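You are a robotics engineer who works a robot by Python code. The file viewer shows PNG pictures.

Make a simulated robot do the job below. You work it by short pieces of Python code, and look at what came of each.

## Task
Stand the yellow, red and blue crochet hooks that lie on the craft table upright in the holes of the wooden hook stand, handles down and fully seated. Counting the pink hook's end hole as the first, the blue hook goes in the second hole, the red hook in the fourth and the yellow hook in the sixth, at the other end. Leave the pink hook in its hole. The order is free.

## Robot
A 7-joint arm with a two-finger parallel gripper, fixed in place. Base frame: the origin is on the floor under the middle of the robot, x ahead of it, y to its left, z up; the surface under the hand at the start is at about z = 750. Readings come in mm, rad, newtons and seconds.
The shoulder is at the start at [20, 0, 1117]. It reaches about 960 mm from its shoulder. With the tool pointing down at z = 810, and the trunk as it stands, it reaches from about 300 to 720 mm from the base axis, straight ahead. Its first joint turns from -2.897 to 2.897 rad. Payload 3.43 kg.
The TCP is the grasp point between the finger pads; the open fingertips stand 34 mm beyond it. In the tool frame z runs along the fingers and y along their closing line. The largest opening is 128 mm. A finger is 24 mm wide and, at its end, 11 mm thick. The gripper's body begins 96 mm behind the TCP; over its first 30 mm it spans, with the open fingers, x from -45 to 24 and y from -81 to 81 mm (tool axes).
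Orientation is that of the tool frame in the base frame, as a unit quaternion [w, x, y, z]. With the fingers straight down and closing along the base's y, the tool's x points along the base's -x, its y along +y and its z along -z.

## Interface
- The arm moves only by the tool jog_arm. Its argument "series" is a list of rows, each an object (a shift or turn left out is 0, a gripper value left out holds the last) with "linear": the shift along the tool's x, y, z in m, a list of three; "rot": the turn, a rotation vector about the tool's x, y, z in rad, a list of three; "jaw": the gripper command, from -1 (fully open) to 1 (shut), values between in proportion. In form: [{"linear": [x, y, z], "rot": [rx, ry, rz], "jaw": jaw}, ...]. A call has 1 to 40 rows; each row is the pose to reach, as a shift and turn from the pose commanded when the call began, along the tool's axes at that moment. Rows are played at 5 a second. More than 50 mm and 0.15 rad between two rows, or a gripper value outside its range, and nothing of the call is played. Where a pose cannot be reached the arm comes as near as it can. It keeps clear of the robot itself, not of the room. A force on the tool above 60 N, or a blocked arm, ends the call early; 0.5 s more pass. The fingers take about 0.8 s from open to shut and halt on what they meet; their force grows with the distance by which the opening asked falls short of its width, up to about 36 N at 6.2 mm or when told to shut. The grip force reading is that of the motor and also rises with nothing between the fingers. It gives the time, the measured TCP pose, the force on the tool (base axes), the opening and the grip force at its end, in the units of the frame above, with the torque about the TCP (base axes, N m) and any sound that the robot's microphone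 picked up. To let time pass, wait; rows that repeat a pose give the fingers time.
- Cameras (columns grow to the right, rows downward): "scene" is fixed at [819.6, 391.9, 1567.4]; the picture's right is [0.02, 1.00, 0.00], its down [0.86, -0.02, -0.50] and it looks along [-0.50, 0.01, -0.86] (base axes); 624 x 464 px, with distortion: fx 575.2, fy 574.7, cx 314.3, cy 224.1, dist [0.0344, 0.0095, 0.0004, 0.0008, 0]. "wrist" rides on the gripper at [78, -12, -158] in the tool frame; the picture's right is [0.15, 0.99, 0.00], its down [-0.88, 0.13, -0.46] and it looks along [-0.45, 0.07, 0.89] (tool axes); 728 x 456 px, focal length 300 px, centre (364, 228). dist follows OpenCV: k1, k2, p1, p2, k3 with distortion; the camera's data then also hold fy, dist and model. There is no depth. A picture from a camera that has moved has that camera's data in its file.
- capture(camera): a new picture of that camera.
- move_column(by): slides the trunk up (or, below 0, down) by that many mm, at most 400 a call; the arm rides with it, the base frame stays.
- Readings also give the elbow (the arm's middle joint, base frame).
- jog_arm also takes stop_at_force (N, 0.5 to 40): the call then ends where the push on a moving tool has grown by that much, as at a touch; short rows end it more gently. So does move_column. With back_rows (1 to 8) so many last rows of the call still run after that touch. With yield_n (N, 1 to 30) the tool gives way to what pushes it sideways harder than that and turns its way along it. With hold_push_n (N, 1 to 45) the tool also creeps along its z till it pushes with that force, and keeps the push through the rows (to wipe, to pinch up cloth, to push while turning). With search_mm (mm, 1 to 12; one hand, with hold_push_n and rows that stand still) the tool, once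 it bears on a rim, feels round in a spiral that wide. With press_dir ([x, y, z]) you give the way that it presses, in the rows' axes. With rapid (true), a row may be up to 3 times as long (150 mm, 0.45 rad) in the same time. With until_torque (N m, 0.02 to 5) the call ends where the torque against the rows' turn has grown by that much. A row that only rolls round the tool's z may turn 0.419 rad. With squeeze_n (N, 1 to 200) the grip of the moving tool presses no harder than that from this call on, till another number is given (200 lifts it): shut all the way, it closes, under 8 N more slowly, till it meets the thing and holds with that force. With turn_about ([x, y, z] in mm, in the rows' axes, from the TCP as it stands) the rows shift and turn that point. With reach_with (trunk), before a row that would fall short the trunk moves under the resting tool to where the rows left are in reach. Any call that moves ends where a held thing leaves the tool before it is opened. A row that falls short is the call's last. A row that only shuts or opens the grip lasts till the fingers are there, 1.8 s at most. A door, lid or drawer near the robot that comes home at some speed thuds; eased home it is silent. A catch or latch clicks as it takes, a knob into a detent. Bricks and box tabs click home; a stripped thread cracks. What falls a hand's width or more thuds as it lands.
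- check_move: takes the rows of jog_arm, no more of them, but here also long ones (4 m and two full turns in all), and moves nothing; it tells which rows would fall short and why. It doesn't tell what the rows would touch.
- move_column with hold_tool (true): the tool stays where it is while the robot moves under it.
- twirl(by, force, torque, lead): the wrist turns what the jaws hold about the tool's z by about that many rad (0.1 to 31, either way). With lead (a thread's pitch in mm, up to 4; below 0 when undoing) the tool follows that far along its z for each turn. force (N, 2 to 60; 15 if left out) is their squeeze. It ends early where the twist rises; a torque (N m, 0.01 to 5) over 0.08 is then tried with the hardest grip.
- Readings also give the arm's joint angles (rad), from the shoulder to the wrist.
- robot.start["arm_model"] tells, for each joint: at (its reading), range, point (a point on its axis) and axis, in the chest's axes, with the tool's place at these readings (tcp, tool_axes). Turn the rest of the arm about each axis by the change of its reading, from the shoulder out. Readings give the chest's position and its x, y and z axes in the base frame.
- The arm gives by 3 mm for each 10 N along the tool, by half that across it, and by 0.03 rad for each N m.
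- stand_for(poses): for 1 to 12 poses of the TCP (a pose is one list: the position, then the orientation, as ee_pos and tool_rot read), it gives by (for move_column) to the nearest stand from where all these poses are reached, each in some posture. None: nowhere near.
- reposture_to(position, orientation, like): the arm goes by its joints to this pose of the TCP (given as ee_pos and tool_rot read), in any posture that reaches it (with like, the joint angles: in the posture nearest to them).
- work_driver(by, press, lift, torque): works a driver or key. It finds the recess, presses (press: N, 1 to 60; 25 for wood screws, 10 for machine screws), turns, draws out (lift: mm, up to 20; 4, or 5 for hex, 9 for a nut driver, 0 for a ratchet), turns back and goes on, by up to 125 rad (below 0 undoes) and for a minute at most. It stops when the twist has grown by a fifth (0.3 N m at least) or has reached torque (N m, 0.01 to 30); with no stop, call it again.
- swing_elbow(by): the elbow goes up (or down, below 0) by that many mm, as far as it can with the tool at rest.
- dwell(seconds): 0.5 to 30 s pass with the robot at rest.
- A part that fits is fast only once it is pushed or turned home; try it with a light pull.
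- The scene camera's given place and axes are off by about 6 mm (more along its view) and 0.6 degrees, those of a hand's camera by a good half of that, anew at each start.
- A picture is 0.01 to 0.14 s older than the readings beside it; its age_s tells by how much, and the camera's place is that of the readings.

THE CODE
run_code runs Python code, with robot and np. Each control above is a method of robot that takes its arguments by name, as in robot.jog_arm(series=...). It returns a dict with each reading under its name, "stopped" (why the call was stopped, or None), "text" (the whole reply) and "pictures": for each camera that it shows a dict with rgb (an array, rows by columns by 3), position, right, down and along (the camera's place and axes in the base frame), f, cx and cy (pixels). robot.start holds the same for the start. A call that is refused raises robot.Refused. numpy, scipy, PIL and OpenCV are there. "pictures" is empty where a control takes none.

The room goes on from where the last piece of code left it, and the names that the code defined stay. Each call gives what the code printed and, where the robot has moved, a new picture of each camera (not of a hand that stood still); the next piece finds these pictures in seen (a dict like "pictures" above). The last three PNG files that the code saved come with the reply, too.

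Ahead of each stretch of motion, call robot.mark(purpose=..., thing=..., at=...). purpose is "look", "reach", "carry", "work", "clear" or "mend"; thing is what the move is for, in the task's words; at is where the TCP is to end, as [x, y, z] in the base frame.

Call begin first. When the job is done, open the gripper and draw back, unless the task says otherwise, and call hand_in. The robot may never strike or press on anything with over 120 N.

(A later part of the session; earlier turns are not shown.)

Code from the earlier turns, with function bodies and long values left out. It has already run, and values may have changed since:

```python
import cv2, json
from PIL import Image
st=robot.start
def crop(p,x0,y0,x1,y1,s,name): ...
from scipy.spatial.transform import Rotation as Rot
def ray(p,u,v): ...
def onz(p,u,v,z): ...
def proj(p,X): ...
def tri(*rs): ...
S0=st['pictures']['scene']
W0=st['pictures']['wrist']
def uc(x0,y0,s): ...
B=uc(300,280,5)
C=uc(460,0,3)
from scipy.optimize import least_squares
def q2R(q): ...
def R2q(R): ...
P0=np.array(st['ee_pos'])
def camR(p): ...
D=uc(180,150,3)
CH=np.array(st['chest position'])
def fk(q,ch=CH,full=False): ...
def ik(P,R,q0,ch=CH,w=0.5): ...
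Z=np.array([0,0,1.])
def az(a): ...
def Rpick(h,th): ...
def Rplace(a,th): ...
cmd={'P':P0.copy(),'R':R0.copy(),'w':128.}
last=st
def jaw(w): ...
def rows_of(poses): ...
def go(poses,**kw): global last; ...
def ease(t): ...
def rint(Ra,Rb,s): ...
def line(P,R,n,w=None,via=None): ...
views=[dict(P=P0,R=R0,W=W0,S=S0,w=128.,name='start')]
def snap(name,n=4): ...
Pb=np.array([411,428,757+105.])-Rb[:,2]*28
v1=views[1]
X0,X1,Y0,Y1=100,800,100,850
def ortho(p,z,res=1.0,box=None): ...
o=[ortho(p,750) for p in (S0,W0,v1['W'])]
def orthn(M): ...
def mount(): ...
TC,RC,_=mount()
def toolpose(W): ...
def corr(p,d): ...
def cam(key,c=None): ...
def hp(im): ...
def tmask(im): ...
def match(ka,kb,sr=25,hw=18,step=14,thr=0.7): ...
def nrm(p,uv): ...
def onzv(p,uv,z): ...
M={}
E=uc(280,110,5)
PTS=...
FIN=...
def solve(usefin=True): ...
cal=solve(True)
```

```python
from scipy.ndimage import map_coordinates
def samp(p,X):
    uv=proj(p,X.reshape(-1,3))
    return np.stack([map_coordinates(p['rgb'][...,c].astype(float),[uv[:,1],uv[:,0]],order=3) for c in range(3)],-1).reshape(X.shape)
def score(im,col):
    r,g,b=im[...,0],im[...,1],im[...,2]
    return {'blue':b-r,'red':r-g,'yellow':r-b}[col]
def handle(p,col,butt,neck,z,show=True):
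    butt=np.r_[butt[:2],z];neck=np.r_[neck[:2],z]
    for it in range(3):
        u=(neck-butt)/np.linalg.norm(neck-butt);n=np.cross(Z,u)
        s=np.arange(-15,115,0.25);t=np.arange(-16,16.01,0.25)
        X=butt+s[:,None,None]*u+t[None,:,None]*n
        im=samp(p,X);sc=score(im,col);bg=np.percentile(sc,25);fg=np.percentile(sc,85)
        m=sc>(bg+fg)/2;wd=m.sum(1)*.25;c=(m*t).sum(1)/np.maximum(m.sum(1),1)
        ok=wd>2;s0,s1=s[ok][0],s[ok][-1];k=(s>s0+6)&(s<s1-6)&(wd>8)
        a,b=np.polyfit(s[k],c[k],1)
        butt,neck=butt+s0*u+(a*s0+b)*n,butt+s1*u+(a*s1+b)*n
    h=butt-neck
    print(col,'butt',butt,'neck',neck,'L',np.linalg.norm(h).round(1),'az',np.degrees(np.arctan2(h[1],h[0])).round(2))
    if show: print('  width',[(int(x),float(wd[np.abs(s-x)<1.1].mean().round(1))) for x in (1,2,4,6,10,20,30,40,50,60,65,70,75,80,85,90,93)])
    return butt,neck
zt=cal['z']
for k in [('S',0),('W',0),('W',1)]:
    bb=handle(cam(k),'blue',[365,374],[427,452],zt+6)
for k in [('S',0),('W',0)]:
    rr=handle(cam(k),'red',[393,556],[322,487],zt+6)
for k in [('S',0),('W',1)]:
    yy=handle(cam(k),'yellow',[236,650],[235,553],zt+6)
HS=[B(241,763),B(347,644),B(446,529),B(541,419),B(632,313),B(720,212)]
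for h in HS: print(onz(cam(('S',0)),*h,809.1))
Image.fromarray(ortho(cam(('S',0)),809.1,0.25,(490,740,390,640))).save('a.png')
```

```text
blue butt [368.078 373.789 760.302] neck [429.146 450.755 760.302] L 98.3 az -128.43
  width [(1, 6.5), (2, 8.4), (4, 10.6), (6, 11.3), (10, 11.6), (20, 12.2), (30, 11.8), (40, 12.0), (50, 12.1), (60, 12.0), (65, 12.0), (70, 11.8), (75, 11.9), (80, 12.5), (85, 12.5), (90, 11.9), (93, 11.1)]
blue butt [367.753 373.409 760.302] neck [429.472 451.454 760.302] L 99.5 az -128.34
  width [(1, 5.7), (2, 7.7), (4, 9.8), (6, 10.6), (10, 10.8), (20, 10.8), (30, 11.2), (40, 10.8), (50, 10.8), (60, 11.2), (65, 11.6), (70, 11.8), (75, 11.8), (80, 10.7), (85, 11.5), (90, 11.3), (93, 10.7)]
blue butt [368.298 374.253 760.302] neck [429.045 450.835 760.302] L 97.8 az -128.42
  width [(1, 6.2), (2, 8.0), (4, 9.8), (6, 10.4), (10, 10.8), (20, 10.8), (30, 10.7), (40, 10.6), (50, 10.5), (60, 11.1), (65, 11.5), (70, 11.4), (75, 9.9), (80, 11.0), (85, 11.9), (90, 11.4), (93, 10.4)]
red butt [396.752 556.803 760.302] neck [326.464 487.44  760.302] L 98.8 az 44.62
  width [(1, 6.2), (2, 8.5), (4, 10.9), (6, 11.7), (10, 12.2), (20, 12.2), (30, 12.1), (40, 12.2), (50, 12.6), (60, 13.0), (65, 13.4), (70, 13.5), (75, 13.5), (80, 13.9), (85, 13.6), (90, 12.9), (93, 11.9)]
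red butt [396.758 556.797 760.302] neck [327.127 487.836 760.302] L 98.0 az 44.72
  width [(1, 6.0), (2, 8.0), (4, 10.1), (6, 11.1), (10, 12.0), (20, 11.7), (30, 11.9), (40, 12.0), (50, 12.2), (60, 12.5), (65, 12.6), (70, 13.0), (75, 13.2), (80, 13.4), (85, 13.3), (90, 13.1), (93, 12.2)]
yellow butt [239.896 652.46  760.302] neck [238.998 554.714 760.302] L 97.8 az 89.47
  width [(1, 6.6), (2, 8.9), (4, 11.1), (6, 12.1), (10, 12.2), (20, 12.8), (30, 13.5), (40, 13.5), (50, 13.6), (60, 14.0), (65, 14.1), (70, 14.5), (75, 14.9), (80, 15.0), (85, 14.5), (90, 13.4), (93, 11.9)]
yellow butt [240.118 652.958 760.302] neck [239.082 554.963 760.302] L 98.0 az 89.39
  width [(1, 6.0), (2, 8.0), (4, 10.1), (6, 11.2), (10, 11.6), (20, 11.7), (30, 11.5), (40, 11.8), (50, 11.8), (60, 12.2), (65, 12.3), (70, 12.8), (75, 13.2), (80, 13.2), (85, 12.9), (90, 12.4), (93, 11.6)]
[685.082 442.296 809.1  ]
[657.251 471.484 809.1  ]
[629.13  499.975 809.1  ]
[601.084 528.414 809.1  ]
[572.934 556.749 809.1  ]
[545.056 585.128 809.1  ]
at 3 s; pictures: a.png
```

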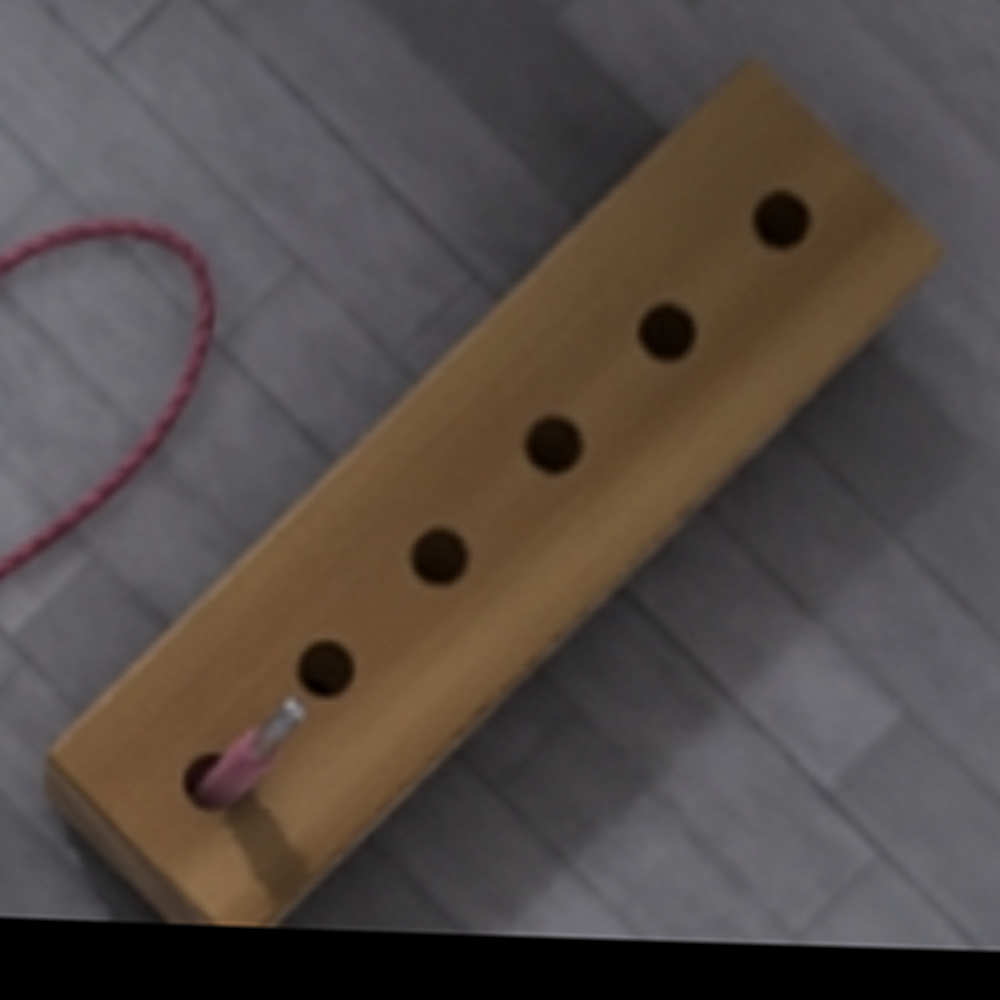

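```python
def snap(name,n=3):
    ws=[robot.capture(camera='wrist') for i in range(n)];ss=[robot.capture(camera='scene') for i in range(n)]
    W=dict(ws[-1]['pictures']['wrist']);S=dict(ss[-1]['pictures']['scene'])
    W['rgb']=np.mean([a['pictures']['wrist']['rgb'] for a in ws],0).round().astype(np.uint8)
    S['rgb']=np.mean([a['pictures']['scene']['rgb'] for a in ss],0).round().astype(np.uint8)
    r=last
    views.append(dict(P=np.array(r['ee_pos']),R=q2R(r['tool_rot']),W=W,S=S,w=r['gripper_width'],name=name,q=np.array(r['joint angles']),ch=np.array(r['chest position'])))
    v=views[-1];P,R=toolpose(W)
    print('view',len(views)-1,name,'tcp by cam',P,'fk',fk(v['q'],v['ch'])[0],'minus cmd',P-cmd['P'],Rot.from_matrix(R@cmd['R'].T).as_rotvec())
    return v
o0=toolpose(W0)[0]-P0;o1=toolpose(v1['W'])[0]-Pb;print(o0,o1)
cmd['P']=cmd['P']+(o0+2*o1)/3
def grasp(butt,a,clear,th=20,d=85):
    h=az(a);R=Rpick(h,th);P=np.r_[butt[:2],0]-d*h
    P[2]=cal['z']+clear+12*np.sin(np.radians(th))+34*np.cos(np.radians(th))
    return P,R
BUT={'blue':(np.array([368.2,374.0]),-128.4),'red':(np.array([396.8,556.8]),44.7),'yellow':(np.array([240.,652.8]),89.4)}
Pg,Rg=grasp(*BUT['blue'],14)
robot.mark(purpose='reach',thing='blue crochet hook',at=[float(x) for x in Pg-13*Z])
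path=line(Pg,Rg,9,w=30)
print(robot.check_move(series=rows_of(path))['text'])
go(path)
v=snap('blue pre')
crop(v['W'],290,70,450,300,4,'a.png')
```

```text
[-2.681  0.41   0.101] [-1.192 -0.597  1.447]
every row is in reach
stopped: None
clock: 5.6
ee_pos: [421.8, 441.6, 804.7]
tool_rot: [-0.157, -0.43, 0.886, -0.074]
ft_force: [-0.2, 0.3, 0.1]
torque: [-0.03, -0.01, -0.05]
gripper_width: 32.1
grip_force: 0.0
joint angles: [-0.761, 1.314, 0.213, 0.763, -0.22, 1.429, 0.021]
elbow: [274.4, 252.5, 1175.5]
joints allow a turn about the tool's z of: [3.142, -3.142]
trunk travel left (down, up): [-181.0, 143.0]
chest position: [-0.7, -0.5, 1117.1]
chest axes: [[1.0, 0.0, 0.0], [0.0, 1.0, 0.0], [0.0, 0.0, 1.0]]
err [0.802 0.986 0.344] [0.003 0.003 0.002]
view 2 blue pre tcp by cam [422.746 440.889 804.764] fk [420.706 440.368 804.987] minus cmd [1.749 0.275 0.408] [ 0.006  0.002 -0.   ]
at 6 s; pictures: scene, wrist, a.png
```

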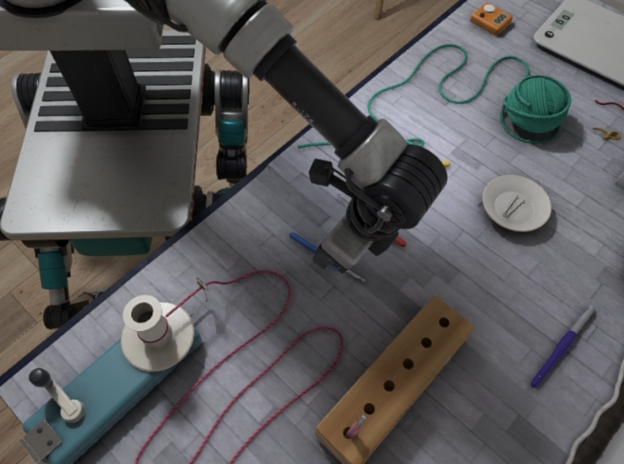

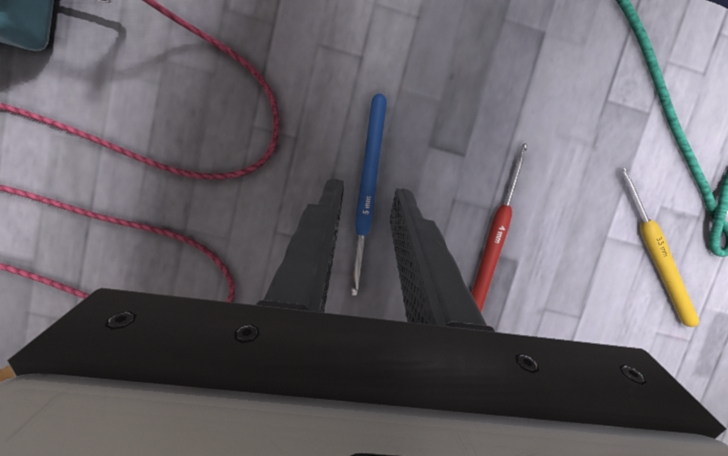

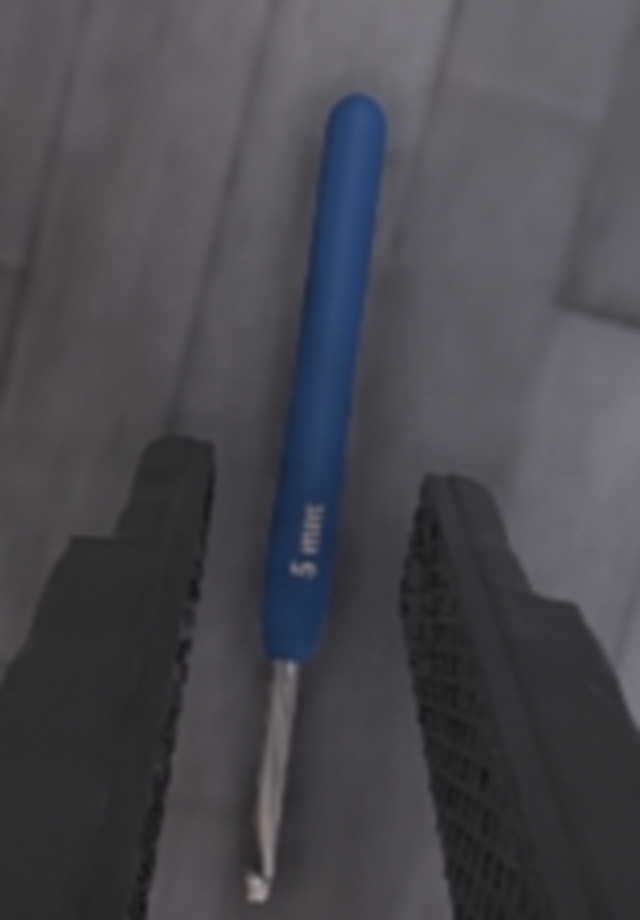

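```python
def fuse():
    global TC,RC
    ts=[];Rs=[]
    for v in views:
        p,r=fk(v['q'],v['ch']);p=0.5*p+0.5*v['P'];r=orthn(r+v['R'])
        ts.append(r.T@(v['W']['position']-p));Rs.append(r.T@camR(v['W']))
    if 'FIXM' not in globals(): TC,RC=np.mean(ts,0),orthn(np.sum(Rs,0))
    for v in views:
        p,r=fk(v['q'],v['ch']);pc,rc=toolpose(v['W'])
        v['Rf']=orthn(2*r+rc+v['R']);pc=v['W']['position']-v['Rf']@TC
        v['Pf']=(p+pc+v['P'])/3
        v['dbg']=(p-v['Pf'],pc-v['Pf'],v['P']-v['Pf'],1e3*Rot.from_matrix(rc@r.T).as_rotvec(),1e3*Rot.from_matrix(v['R']@r.T).as_rotvec())
fuse();FIXM=True
for v in views: print(v['name'],*[x.round(1) for x in v['dbg']])
def tool(i,c=None):
    c=c or cal;e=c['e'].get(i,np.zeros(6));v=views[i]
    return v['Pf']+e[:3],Rot.from_rotvec(e[3:]).as_matrix()@v['Rf']
def wcam(P,R,W,w):
    q=dict(W);q['position']=P+R@TC;q['right'],q['down'],q['along']=(R@RC).T
    return corr(q,w)
def cam(key,c=None):
    c=c or cal;k,i=key
    if k=='S': return corr(views[i]['S'],c['s'])
    return wcam(*tool(i,c),views[i]['W'],c['w'])
def solve(usefin=True,rep=True):
    n=len(views);fv=sorted(set(f[0] for f in FIN));sc=np.array([1,1,1,1e3,1e3,1e3])
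    def un(x): return dict(s=x[:6]/sc,w=x[6:12]/sc,z=x[12],e={i:x[13+6*i:19+6*i]/sc for i in range(n)})
    def f(x,rep=False):
        c=un(x);cs={}
        def cm(k):
            if k not in cs: cs[k]=cam(k,c)
            return cs[k]
        r=[x[:3]/[5,5,8],x[3:6]/10,x[6:9]/[3,3,5],x[9:12]/6,[(x[12]-750)/8]]
        if 'ZT' in globals(): r.append([(x[12]-ZT)/0.7])
        r.append((x[13:13+6*n].reshape(n,6)/[.7,.7,.7,1.5,1.5,1.5]).ravel())
        for (ka,kb),m in M.items():
            if not len(m): continue
            d=(onzv(cm(ka),m[:,:2],c['z'])-onzv(cm(kb),m[:,2:],c['z']))[:,:2]
            if rep: print(ka,kb,len(m),'med',np.median(np.linalg.norm(d,axis=1)).round(2),end='; ')
            d=d/0.6;s=(d**2).sum(1)[:,None]+1e-9
            r.append((d*np.sqrt(np.log1p(s)/s)).ravel())
        for k,ob in PTS.items():
            X,e=tri(*[ray(cm(kk),*uv) for kk,uv in ob])
            if rep: print('\n',k,X,e,end='')
            for kk,uv in ob: r.append((proj(cm(kk),X)[0]-uv)/0.4)
        ex=x[13+6*n:]
        r.append([ex[0]/1.0]);r.append(ex[1:]/3)
        wc=wcam(np.zeros(3),np.eye(3),W0,c['w'])
        for i,sd,xx,uv in FIN:
            d=proj(wc,np.array([xx*0.96,sd*(views[i]['w']/2+2+ex[1+fv.index(i)]),34+ex[0]]))[0]-uv
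            if usefin: r.append(d/0.8)
        if rep: print('\nex',ex)
        return np.concatenate(r)
    x0=np.zeros(13+6*n+1+len(fv));x0[:6]=cal['s']*sc;x0[6:12]=cal['w']*sc;x0[12]=cal['z']
    for i,e in cal['e'].items(): x0[13+6*i:19+6*i]=e*sc
    s=least_squares(f,x0,max_nfev=25);f(s.x,rep)
    sd=np.sqrt(np.diag(np.linalg.inv(s.jac.T@s.jac)))
    print('cost',s.cost,'\nscene',s.x[:6],'\nwrist',s.x[6:12],'\nz',s.x[12],'\nsd',sd[:13])
    if rep: print(s.x[13:13+6*n].reshape(n,6).round(1))
    return un(s.x)
for ka,kb in [(('S',0),('W',0)),(('S',0),('W',1)),(('W',0),('W',1)),(('S',0),('W',2)),(('W',0),('W',2)),(('W',1),('W',2))]:
    M[ka,kb]=match(ka,kb,sr=8)
F=uc(290,70,4)
FIN+=[(2,-1,12,F(213,443)),(2,1,12,F(425,473)),(2,1,-12,F(401,595))]
c1=solve(False,False);cal=solve()
for k in [('W',1),('W',2)]: bb=handle(cam(k),'blue',[365,374],[427,452],cal['z']+6)
handle(cam(('W',2)),'yellow',[236,650],[235,553],cal['z']+6)
P,R=tool(2);print(P,cmd['P'],R.T@(bb[0]-P),R.T@(bb[1]-P))
```

```text
start [-0.9 -0.1  0.4] [-0.8  0.6 -0.1] [ 1.7 -0.5 -0.2] [-1.8  2.2 -1.6] [-1.8  0.9 -2.5]
blue hover [ 0.5 -0.5 -0. ] [ 0.4  0.3 -0. ] [-0.9  0.2  0. ] [0.3 1.6 1.2] [-0.   2.8  0.4]
blue pre [-0.9 -0.6  0.2] [ 0.6 -0.  -0.1] [ 0.2  0.6 -0.1] [ 0.8 -0.4  0. ] [-1.8  0.2  2. ]
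cost 81.15213537117002 
scene [ 1.084 -0.146  1.146 -0.05  12.338  5.578] 
wrist [ 0.712  0.996  5.158  3.168 -1.452  1.505] 
z 757.6527902020698 
sd [2.53  2.713 4.961 1.116 2.075 3.077 1.712 1.751 2.999 1.193 1.387 3.425 3.429]
('S', 0) ('W', 0) 159 med 0.12; ('S', 0) ('W', 1) 138 med 0.15; ('W', 0) ('W', 1) 59 med 0.09; ('S', 0) ('W', 2) 70 med 0.12; ('W', 0) ('W', 2) 35 med 0.1; ('W', 1) ('W', 2) 66 med 0.12; 
 h6 [544.582 586.083 808.778] [0.1, 0.1]
 h5 [572.895 557.535 808.892] [0.2, 0.2]
 cone [544.633 188.622 880.168] [0.1, 0.1]
ex [ 0.075  0.499 -0.599 -0.515]
cost 85.89034794054892 
scene [-0.934  3.08  -0.495 -0.265 12.755  6.537] 
wrist [-2.234  0.475  7.438  3.11  -1.875  2.328] 
z 754.0046752752518 
sd [1.54  1.461 2.639 1.095 1.659 2.084 0.287 0.525 1.811 1.183 1.201 2.272 1.949]
[[ 0.6  0.2  0.4  0.7  0.2 -0.5]
 [-0.2  0.2 -0.4 -0.1 -0.8  0.9]
 [-0.5 -0.3  0.  -0.1  0.6 -0.9]]
blue butt [368.413 374.162 760.005] neck [428.844 450.994 760.005] L 97.8 az -128.19
  width [(1, 6.0), (2, 8.0), (4, 9.8), (6, 10.4), (10, 10.8), (20, 10.8), (30, 10.7), (40, 10.7), (50, 10.5), (60, 11.1), (65, 11.5), (70, 11.5), (75, 9.9), (80, 11.3), (85, 11.9), (90, 11.4), (93, 10.5)]
blue butt [368.243 373.977 760.005] neck [429.32  451.255 760.005] L 98.5 az -128.32
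  width [(1, 5.9), (2, 8.0), (4, 10.1), (6, 10.7), (10, 11.0), (20, 10.8), (30, 10.7), (40, 10.5), (50, 10.8), (60, 11.0), (65, 10.9), (70, 10.6), (75, 8.2), (80, 10.6), (85, 11.5), (90, 11.4), (93, 10.6)]
yellow butt [239.447 652.965 760.005] neck [238.803 554.467 760.005] L 98.5 az 89.63
  width [(1, 5.9), (2, 7.9), (4, 10.2), (6, 11.5), (10, 12.7), (20, 12.8), (30, 12.8), (40, 12.8), (50, 13.0), (60, 13.2), (65, 13.7), (70, 13.8), (75, 14.2), (80, 14.2), (85, 14.2), (90, 13.4), (93, 12.8)]
[421.111 440.628 804.788] [420.998 440.614 804.356] [64.708 -0.195 71.105] [-27.891  -0.06   37.523]
at 6 s; pictures: none, as the robot has not moved
```

```python
Ps=cmd['P'].copy()
dz=[2,5.5,8.5,10.5]+list(np.arange(11.5,21,1.0))
r=go([(Ps-d*Z,Rg,None) for d in dz],stop_at_force=2.5)
v=snap('blue touch');fuse();print(v['Pf'],v['Pf'][2]-36.05)
```

```text
stopped: stopped in row 14: the force on the tool changed by as much as was asked; the commanded pose now lies on the row's line, as far along as the tool got
clock: 9.2
ee_pos: [420.6, 441.9, 785.7]
tool_rot: [-0.155, -0.428, 0.887, -0.073]
ft_force: [1.2, -0.2, 0.2]
torque: [-0.04, -0.02, 0.01]
gripper_width: 29.1
grip_force: 0.0
joint angles: [-0.766, 1.354, 0.209, 0.737, -0.222, 1.414, 0.021]
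elbow: [271.9, 256.3, 1158.9]
joints allow a turn about the tool's z of: [3.142, -3.142]
trunk travel left (down, up): [-181.0, 143.0]
chest position: [-0.7, -0.5, 1117.1]
chest axes: [[1.0, 0.0, 0.0], [0.0, 1.0, 0.0], [0.0, 0.0, 1.0]]
stopped in row 14: the force on the tool changed by as much as was asked; the commanded pose now lies on the row's line, as far along as the tool got
err [-0.398  1.286  1.844] [ 0.006 -0.    -0.002]
view 3 blue touch tcp by cam [421.251 441.419 785.291] fk [420.508 440.823 785.806] minus cmd [ 0.651 -0.481 -0.409] [0.    0.001 0.002]
[420.779 441.305 785.589] 749.539219380587
at 9 s; pictures: scene, wrist
```

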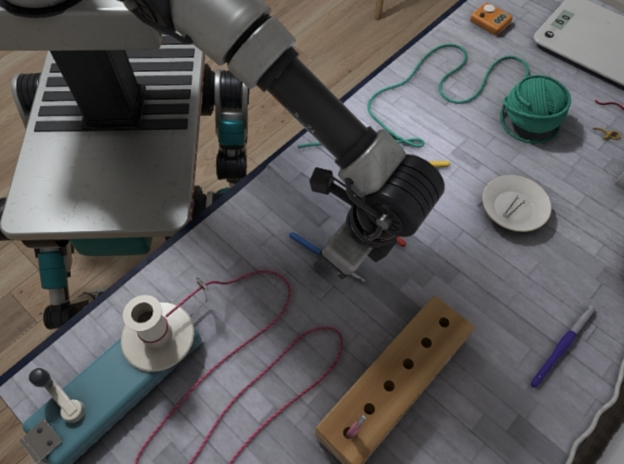

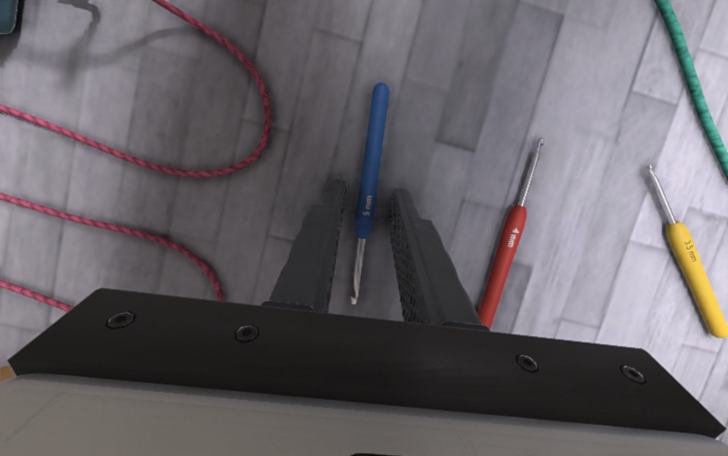

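```python
cmd['P']=np.array([Ps[0],Ps[1],v['Pf'][2]]);cmd['R']=Rg.copy()
ZTOUCH=v['Pf'][2]
Pc=cmd['P']+0.6*Z
r=go([(Pc,Rg,20),(Pc,Rg,12),(Pc,Rg,0),(Pc,Rg,0)])
v=snap('blue shut');fuse();print(v['Pf'])
crop(v['W'],290,70,450,320,4,'a.png')
```

```text
stopped: None
clock: 10.3
ee_pos: [421.6, 441.5, 787.6]
tool_rot: [-0.155, -0.429, 0.887, -0.073]
ft_force: [0.0, 0.2, 0.1]
mean force: [-0.09, 0.13, 0.48]
torque: [0.01, 0.03, -0.01]
gripper_width: 11.1
grip_force: 35.9
joint angles: [-0.766, 1.353, 0.209, 0.738, -0.222, 1.414, 0.023]
elbow: [274.4, 256.8, 1160.9]
joints allow a turn about the tool's z of: [3.142, -3.142]
trunk travel left (down, up): [-181.0, 143.0]
chest position: [-0.7, -0.5, 1117.1]
chest axes: [[1.0, 0.0, 0.0], [0.0, 1.0, 0.0], [0.0, 0.0, 1.0]]
err [0.602 0.886 1.411] [ 0.006 -0.    -0.   ]
view 4 blue shut tcp by cam [420.897 442.903 785.963] fk [420.457 440.816 786.168] minus cmd [-0.101  2.289 -0.226] [0.005 0.001 0.   ]
[421.008 441.709 786.574]
at 10 s; pictures: scene, wrist, a.png
```

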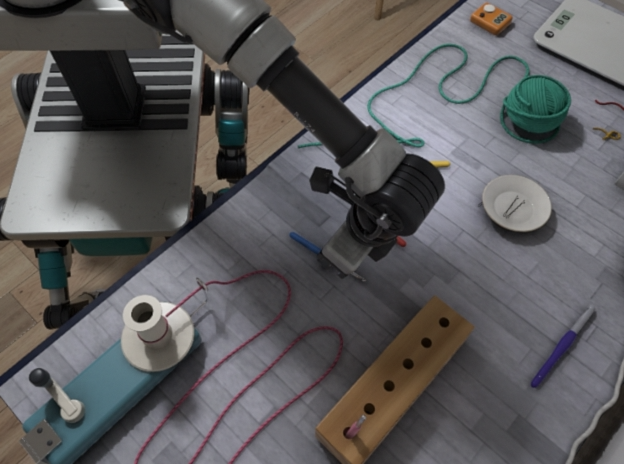

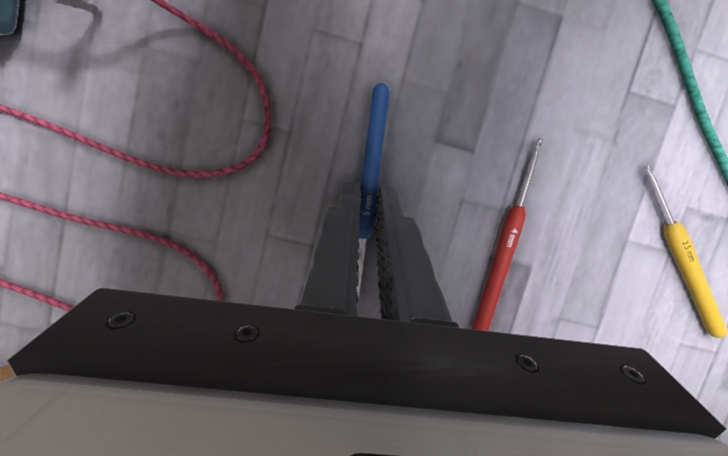

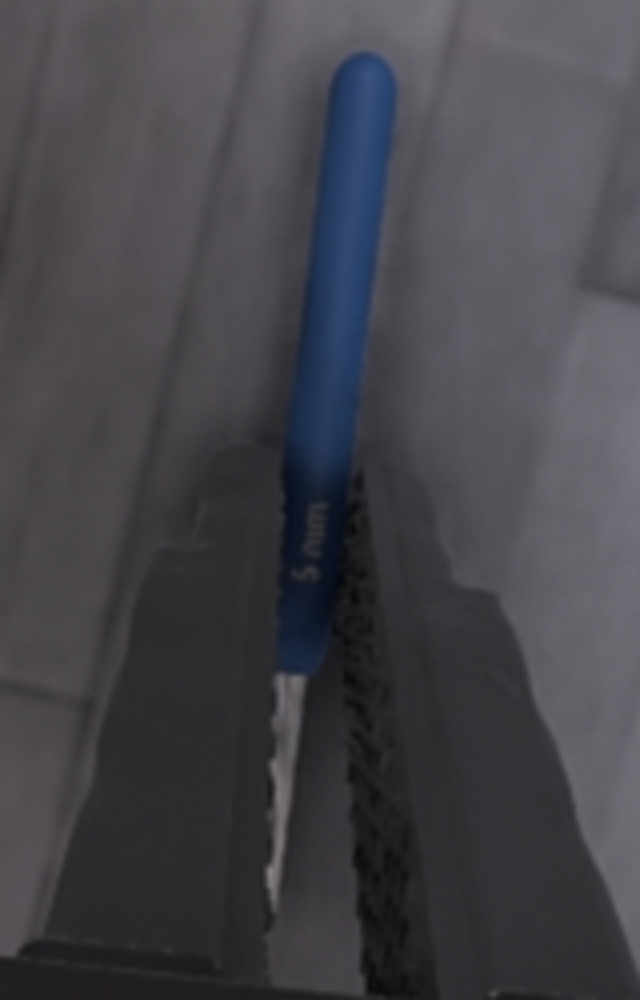

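```python
P,R=views[4]['Pf'],views[4]['Rf']
bb=handle(cam(('W',4)),'blue',[365,374],[427,452],cal['z']+5.8,False)
print(R.T@(bb[0]-P),R.T@(bb[1]-P))
t=np.radians(20);HT=np.array([np.cos(t),0,np.sin(t)]);DN=np.array([-np.sin(t),0,np.cos(t)])
BT=85*HT+29.5*DN   # handle's end in the tool frame
GT=7*HT+29.5*DN
print(BT)
def bez(c,s):
    c=[np.array(x,float) for x in c]
    while len(c)>1: c=[a*(1-s)+b*s for a,b in zip(c[:-1],c[1:])]
    return c[0]
def report(path):
    pp,pr=cmd['P'],cmd['R']
    for P,R,_ in path:
        print('butt',(P+R@BT).round(0),'tip',(P+R@(BT-143*HT)).round(0),'cam',(P+R@TC).round(0),'step',np.linalg.norm(P-pp).round(0),Rot.from_matrix(R@pr.T).magnitude().round(3));pp,pr=P,R
H={2:np.array([657.3,472.5,806.]),4:np.array([601,529.3,806.]),6:np.array([544.6,586.1,806.])}
Rp=Rplace(32,20);Pp=H[2]+24*Z-Rp@BT
Ga=cmd['P']+cmd['R']@GT;Gb=Pp+Rp@GT
n=23;path=[]
for i in range(1,n+1):
    s=ease(i/n);R=rint(cmd['R'],Rp,ease((i-3)/(n-4)))
    G=bez([Ga,Ga+np.array([-10,-10,150]),Gb+np.array([-50,-20,45]),Gb],s);path.append((G-R@GT,R,None))
report(path)
ck=robot.check_move(series=rows_of(path))['text'];print(ck)
if ck.startswith('every row'):
    robot.mark(purpose='carry',thing='blue crochet hook',at=[float(x) for x in Pp-68*Z])
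    go(path);v=snap('blue over');fuse();print(v['Pf'])
    crop(v['W'],280,0,500,260,4,'a.png');crop(v['S'],310,340,450,464,7,'b.png')
```

```text
blue butt [368.586 374.024 759.805] neck [428.816 451.963 759.805] L 98.5 az -127.7
[71.452 -1.1   54.217] [-21.202   0.188  20.812]
[69.784  0.    56.793]
Traceback (most recent call last):
  File "code14", line 24, in <module>
    report(path)
    ~~~~~~^^^^^^
  File "code14", line 16, in report
    print('butt',(P+R@BT).round(0),'tip',(P+R@(BT-143*HT)).round(0),'cam',(P+R@TC).round(0),'step',np.linalg.norm(P-pp).round(0),Rot.from_matrix(R@pr.T).magnitude().round(3));pp,pr=P,R
                                                                                                                                 ^^^^^^^^^^^^^^^^^^^^^^^^^^^^^^^^^^^^^^^^^
AttributeError: 'float' object has no attribute 'round'
at 10 s; pictures: none, as the robot has not moved
```

```python
def report(path,k=2):
    pp,pr=cmd['P'],cmd['R'];ms=[]
    for i,(P,R,_) in enumerate(path):
        ms.append((np.linalg.norm(P-pp),Rot.from_matrix(R@pr.T).magnitude()));pp,pr=P,R
        if i%k==0: print('butt',(P+R@BT).round(0),'tip',(P+R@(BT-143*HT)).round(0),'cam',(P+R@TC).round(0))
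    print('max steps',np.max(ms,0))
report(path)
ck=robot.check_move(series=rows_of(path))['text'];print(ck)
bz=np.array([P+R@BT for P,R,_ in path])
if ck.startswith('every row') and bz[:,2].min()>=bz[0,2]-0.1 and bz[6:,2].min()>800 and bz[10:,2].min()>825:
    robot.mark(purpose='carry',thing='blue crochet hook',at=[float(x) for x in Pp-68*Z])
    go(path);v=snap('blue over');fuse();print(v['Pf'])
    crop(v['W'],280,0,500,260,4,'a.png');crop(v['S'],310,340,450,464,7,'b.png')
```

```text
butt [368. 374. 759.] tip [457. 486. 759.] cam [418. 419. 965.]
butt [368. 373. 775.] tip [457. 485. 775.] cam [418. 418. 981.]
butt [372. 372. 800.] tip [461. 484. 806.] cam [ 416.  412. 1009.]
butt [386. 374. 825.] tip [476. 483. 849.] cam [ 411.  395. 1040.]
butt [415. 381. 845.] tip [504. 482. 895.] cam [ 409.  374. 1062.]
butt [459. 394. 857.] tip [540. 480. 936.] cam [ 415.  354. 1065.]
butt [513. 411. 859.] tip [579. 479. 966.] cam [ 427.  340. 1045.]
butt [566. 431. 855.] tip [612. 476. 982.] cam [ 445.  336. 1008.]
butt [609. 449. 847.] tip [636. 474. 985.] cam [463. 339. 963.]
butt [639. 463. 839.] tip [649. 472. 981.] cam [477. 347. 925.]
butt [654. 471. 832.] tip [655. 472. 975.] cam [486. 352. 901.]
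butt [657. 473. 830.] tip [657. 472. 973.] cam [488. 354. 897.]
max steps [21.788  0.132]
every row is in reach
stopped: None
clock: 15.3
ee_pos: [631.2, 458.8, 914.8]
tool_rot: [0.551, -0.226, 0.788, 0.157]
ft_force: [0.2, -0.2, -0.8]
torque: [0.01, 0.01, -0.01]
gripper_width: 11.1
grip_force: 35.9
joint angles: [-1.033, 1.066, -0.492, 1.618, 0.079, -0.649, 0.412]
elbow: [203.7, 274.4, 1262.9]
joints allow a turn about the tool's z of: [5.061, -5.236]
trunk travel left (down, up): [-181.0, 143.0]
chest position: [-0.6, -0.5, 1116.7]
chest axes: [[1.0, 0.0, -0.0001], [0.0, 1.0, -0.0001], [0.0001, 0.0001, 1.0]]
err [-1.083  1.933 -0.2  ] [-0.002  0.001 -0.001]
view 5 blue over tcp by cam [633.572 457.928 914.84 ] fk [631.507 457.16  915.377] minus cmd [ 1.289  1.06  -0.16 ] [-0.004  0.001 -0.002]
[632.096 457.947 915.067]
at 15 s; pictures: scene, wrist, a.png, b.png
```

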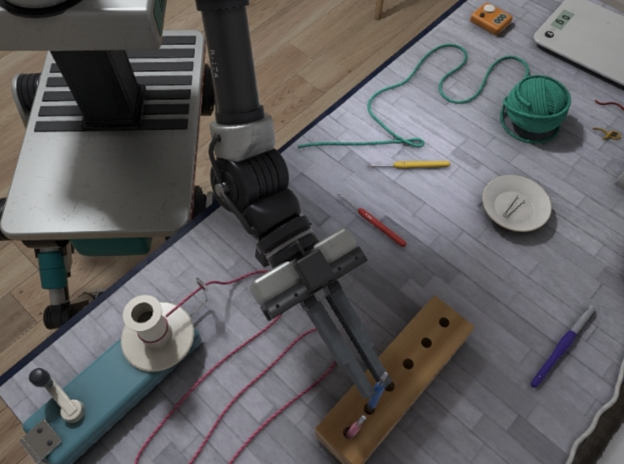

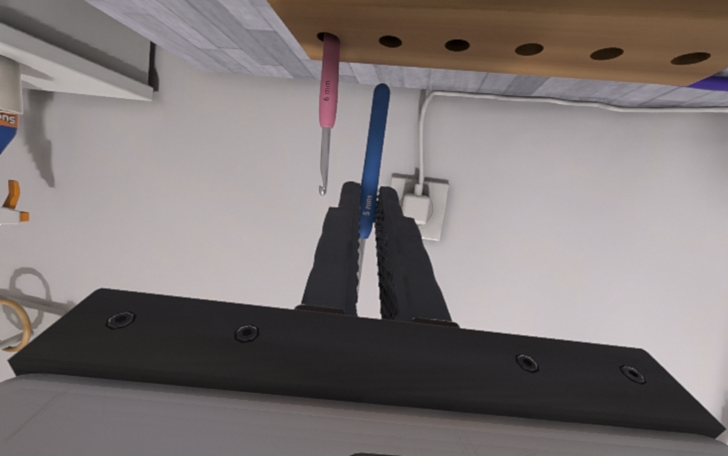

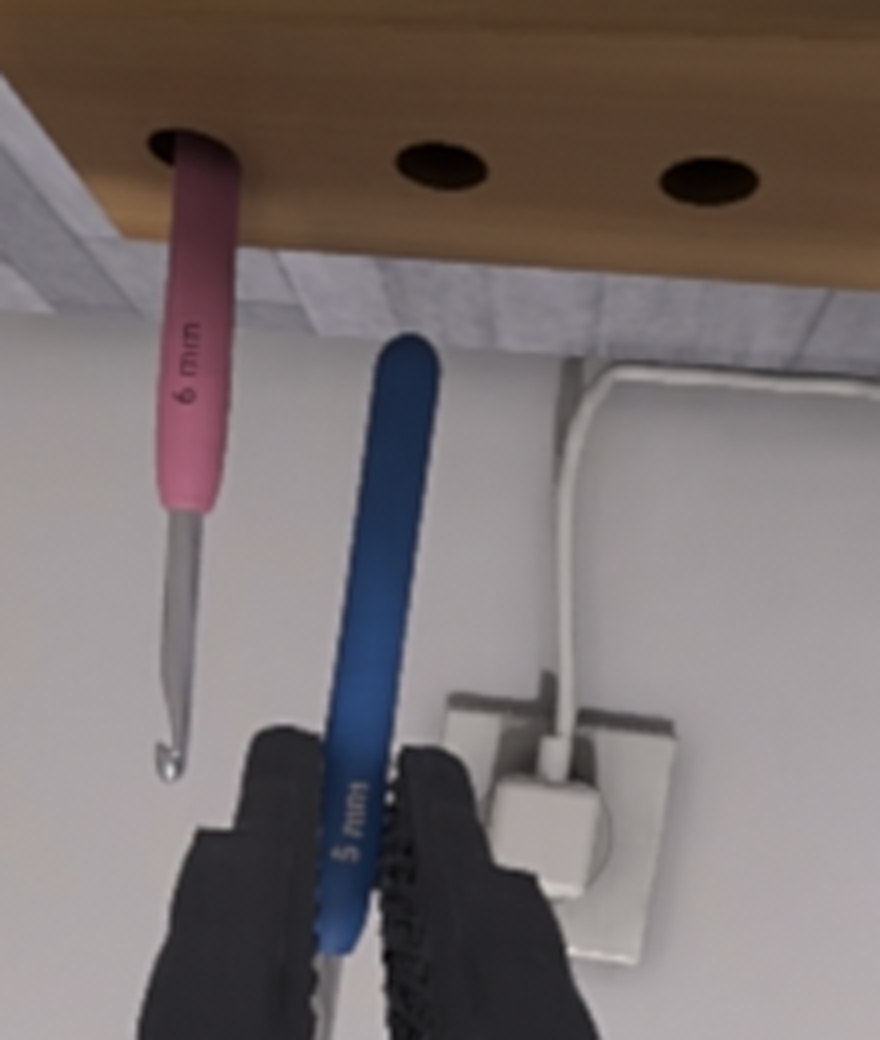

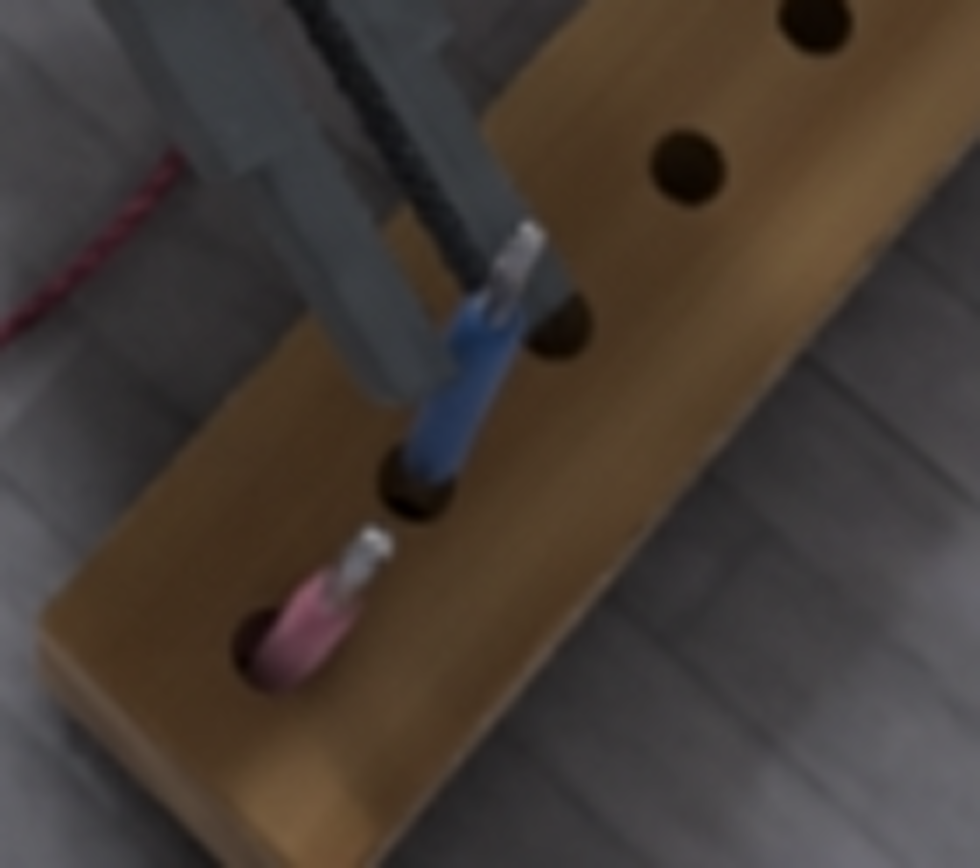

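```python
def holepx(key,X,z):
    p=cam(key);c=np.array(X[:2],float)
    for it,r in enumerate((19,11,10)):
        im=ortho(p,z,0.2,(c[0]-r,c[0]+r,c[1]-r,c[1]+r)).astype(float)[...,0]
        g=np.stack(np.meshgrid(np.arange(c[0]-r,c[0]+r,0.2),np.arange(c[1]-r,c[1]+r,0.2),indexing='ij'),-1)
        lo=np.percentile(im,4 if it==0 else 15);hi=np.percentile(im,65)
        m=(im<(lo+hi)/2).astype(np.uint8)
        n,lab,stt,_=cv2.connectedComponentsWithStats(m);k=1+stt[1:,4].argmax();m=lab==k
        c=g[m].mean(0)
    return proj(p,np.r_[c,z])[0],c,2*np.sqrt(m.sum()*.04/np.pi)
HG={i:H[2]+(H[6]-H[2])*(i-2)/4 for i in range(1,7)}
for i in range(2,7):
    ob=[]
    for k in [('S',1),('W',5)]+([('W',0)] if i>4 else []):
        uv,c,d=holepx(k,HG[i],808.8);ob.append((k,uv));print(i,k,uv,c,round(d,1))
    PTS['h%d'%i]=ob
G5=uc(280,0,4);G5s=uc(310,340,7)
FIN+=[(5,-1,12,G5(324,736)),(5,1,12,G5(400,747))]
def solve(rep=True):
    global EX
    n=len(views);fv=sorted(set(f[0] for f in FIN));sc=np.array([1,1,1,1e3,1e3,1e3])
    def un(x): return dict(s=x[:6]/sc,w=x[6:12]/sc,z=x[12],e={i:x[13+6*i:19+6*i]/sc for i in range(n)})
    def f(x,rep=False):
        c=un(x);cs={}
        def cm(k):
            if k not in cs: cs[k]=cam(k,c)
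            return cs[k]
        r=[x[:3]/[5,5,10],x[3:6]/10,x[6:9]/[3,3,6],x[9:12]/6,[(x[12]-750)/5]]
        r.append((x[13:13+6*n].reshape(n,6)/[.7,.7,.7,1.5,1.5,1.5]).ravel())
        for (ka,kb),m in M.items():
            if not len(m): continue
            d=(onzv(cm(ka),m[:,:2],c['z'])-onzv(cm(kb),m[:,2:],c['z']))[:,:2]
            if rep: print(np.median(np.linalg.norm(d,axis=1)).round(2),end='; ')
            d=d/0.6;s=(d**2).sum(1)[:,None]+1e-9
            r.append((d*np.sqrt(np.log1p(s)/s)).ravel())
        for k,ob in PTS.items():
            X,e=tri(*[ray(cm(kk),*uv) for kk,uv in ob])
            if rep: print('\n',k,X,e,end='')
            for kk,uv in ob: r.append((proj(cm(kk),X)[0]-uv)/0.3)
        ex=x[13+6*n:]
        r.append([ex[0]/2.0,ex[1]/3,(ZTOUCH-0.2-(34+ex[0])*0.94-3.6-x[12])/1.0]);r.append(ex[2:]/0.3)
        wc=wcam(np.zeros(3),np.eye(3),W0,c['w'])
        for i,sd,xx,uv in FIN:
            r.append((proj(wc,np.array([xx*0.95,sd*(views[i]['w']/2+1+ex[1]+ex[2+fv.index(i)]),34+ex[0]]))[0]-uv)/0.8)
        if rep: print('\nex',ex)
        return np.concatenate(r)
    x0=np.zeros(13+6*n+2+len(fv));x0[:6]=cal['s']*sc;x0[6:12]=cal['w']*sc;x0[12]=cal['z']
    for i,e in cal['e'].items(): x0[13+6*i:19+6*i]=e*sc
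    s=least_squares(f,x0,max_nfev=25);f(s.x,rep)
    sd=np.sqrt(np.diag(np.linalg.inv(s.jac.T@s.jac)))
    print('cost',s.cost,'\nscene',s.x[:6],'\nwrist',s.x[6:12],'\nz',s.x[12],'\nsd',sd[:13])
    if rep: print(s.x[13:13+6*n].reshape(n,6).round(1))
    return un(s.x)
M[('W',2),('W',4)]=match(('W',2),('W',4),sr=6)
cal=solve()
def pt(k): return tri(*[ray(cam(kk),*uv) for kk,uv in PTS[k]])[0]
P,R=tool(4);bb=handle(cam(('W',4)),'blue',[365,374],[427,452],cal['z']+5.8,False);print('in hand at pick',R.T@(bb[0]-P),R.T@(bb[1]+0.7*Z-P))
P,R=tool(5)
for nm,a,b in [('butt c',G5(408,365),G5s(433,453)),('neck',G5(332,955),G5s(497,305)),('pink tip',G5(168,765),G5s(377,540)),('pink neck',G5(187,511),G5s(337,592))]:
    X,e=tri(ray(cam(('W',5)),*a),ray(cam(('S',5)),*b));print(nm,X,e,R.T@(X-P))
print('tip',onz(cam(('S',5)),*G5s(530,236),970))
```

```text
2 ('S', 1) [368.91  408.391] [657.401 472.657] 14.0
2 ('W', 5) [389.891  41.236] [647.599 467.186] 13.4
3 ('S', 1) [388.669 385.55 ] [629.354 500.962] 14.3
3 ('W', 5) [456.665  45.099] [620.745 494.536] 13.4
4 ('S', 1) [407.81  363.565] [601.212 529.469] 14.1
4 ('W', 5) [528.452  49.119] [593.732 521.847] 13.6
5 ('S', 1) [426.006 342.305] [572.859 557.693] 13.9
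5 ('W', 5) [605.98   53.583] [566.66  549.396] 13.7
5 ('W', 0) [613.636 284.377] [573.046 557.903] 13.5
6 ('S', 1) [443.731 322.023] [544.747 586.147] 13.9
6 ('W', 5) [689.757  58.349] [539.507 576.945] 13.7
6 ('W', 0) [642.643 270.799] [544.72  586.314] 13.4
0.12; 0.15; 0.1; 0.12; 0.1; 0.13; 0.08; 
 h6 [544.551 586.87  805.083] [0.1, 0.0, 0.1]
 h5 [572.825 558.43  805.168] [0.0, 0.0, 0.0]
 cone [545.506 189.139 876.431] [0.1, 0.1]
 h2 [657.589 473.594 805.061] [0.0, 0.0]
 h3 [629.423 501.877 805.066] [0.0, 0.0]
 h4 [601.21  530.295 804.999] [0.0, 0.0]
ex [-0.155 -0.009  0.122 -0.03   0.065 -0.158]
cost 100.70184734429951 
scene [ 0.416  5.072  2.272 -0.395 11.437  4.252] 
wrist [-2.391  0.096 11.164  3.121 -1.02  -0.175] 
z 750.1704665637732 
sd [1.228 1.079 1.669 1.072 1.372 1.431 0.258 0.415 0.578 1.169 1.075 1.613 0.735]
[[ 0.1  0.2  0.2  1.1  0.4 -0.4]
 [ 0.1  0.3 -0.4 -0.4 -1.2  0.9]
 [-0.2 -0.3  0.  -0.2  0.2 -1.1]
 [ 0.  -0.  -0.   0.  -0.  -0. ]
 [-0.3 -0.   0.   0.1  0.4  0.7]
 [ 0.2 -0.2  0.1 -0.1 -0.1  0. ]]
blue butt [368.307 373.926 755.97 ] neck [428.284 452.061 755.97 ] L 98.5 az -127.51
in hand at pick [70.178 -1.118 57.882] [-22.23    0.418  23.806]
butt c [659.173 473.894 834.081] [0.1, 0.1] [65.341 -0.364 57.29 ]
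neck [658.412 475.026 928.666] [0.4, 0.4] [-23.47    0.848  24.742]
pink tip [687.668 455.846 901.482] [0.6, 0.6] [ -2.947 -30.851  47.91 ]
pink neck [686.941 452.892 858.901] [0.3, 0.3] [ 37.793 -32.907  60.499]
tip [658.921 475.767 970.   ]
at 15 s; pictures: none, as the robot has not moved
```

```python
def insert_path(iv,bc,nk,hole):
    # bc: centre of the handle's round end, nk: neck, both measured in view iv
    u=(nk-bc)/np.linalg.norm(nk-bc);dR=Rot.from_rotvec(0.8*np.cross(u,Z)).as_matrix()
    bt=cmd['R'].T@(bc-cmd['P']);Rn=dR@cmd['R'];D=bc[2]-5.7-760.2
    dz=[1.5,5]
    while dz[-1]+4.8<D-5: dz.append(dz[-1]+4.8)
    dz+=[(dz[-1]+D-1.5)/2+0.5]+list(D+np.array([-1.5,-0.5,0.5,1.5,2.5,3.5]))
    out=[]
    for i,d in enumerate(dz):
        s=min(1,(i+1)/3);R=rint(cmd['R'],Rn,s);b=bc+s*np.r_[(hole-bc)[:2],0]-d*Z
        out.append((b-R@bt,R,None))
    print('D',D,'rows',len(out));return out
H={i:pt('h%d'%i) for i in (2,4,6)}
bc=tri(ray(cam(('W',5)),*G5(408,365)),ray(cam(('S',5)),*G5s(433,453)))[0]
nk=tri(ray(cam(('W',5)),*G5(332,955)),ray(cam(('S',5)),*G5s(497,305)))[0]
path=insert_path(5,bc,nk,H[2])
r=go(path,stop_at_force=3.5)
v=snap('blue in');fuse();print(v['Pf'],'went down',tool(5)[0][2]-v['Pf'][2])
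crop(v['W'],280,60,500,320,4,'a.png');crop(v['S'],310,340,450,464,7,'b.png')
```

```text
D 68.1807108967331 rows 21
stopped: stopped in row 21: the force on the tool changed by as much as was asked; the commanded pose now lies on the row's line, as far along as the tool got
clock: 20.2
ee_pos: [631.0, 456.1, 845.3]
tool_rot: [0.552, -0.219, 0.787, 0.164]
ft_force: [-0.1, 0.3, 1.9]
torque: [0.03, -0.04, -0.02]
gripper_width: 11.1
grip_force: 35.8
joint angles: [-1.0, 1.223, -0.45, 1.539, 0.143, -0.738, 0.401]
elbow: [220.6, 283.9, 1206.3]
joints allow a turn about the tool's z of: [4.887, -5.061]
trunk travel left (down, up): [-181.0, 143.0]
chest position: [-0.8, -0.5, 1116.7]
chest axes: [[1.0, 0.0, 0.0001], [0.0, 1.0, 0.0], [-0.0001, 0.0, 1.0]]
stopped in row 21: the force on the tool changed by as much as was asked; the commanded pose now lies on the row's line, as far along as the tool got
err [-0.22   0.308  1.976] [ 0.008 -0.003 -0.004]
view 6 blue in tcp by cam [631.939 458.865 846.254] fk [630.638 456.786 846.106] minus cmd [0.939 2.765 0.954] [ 0.003 -0.001  0.003]
[631.22  457.217 845.85 ] went down 69.27860392147772
at 20 s; pictures: scene, wrist, a.png, b.png
```

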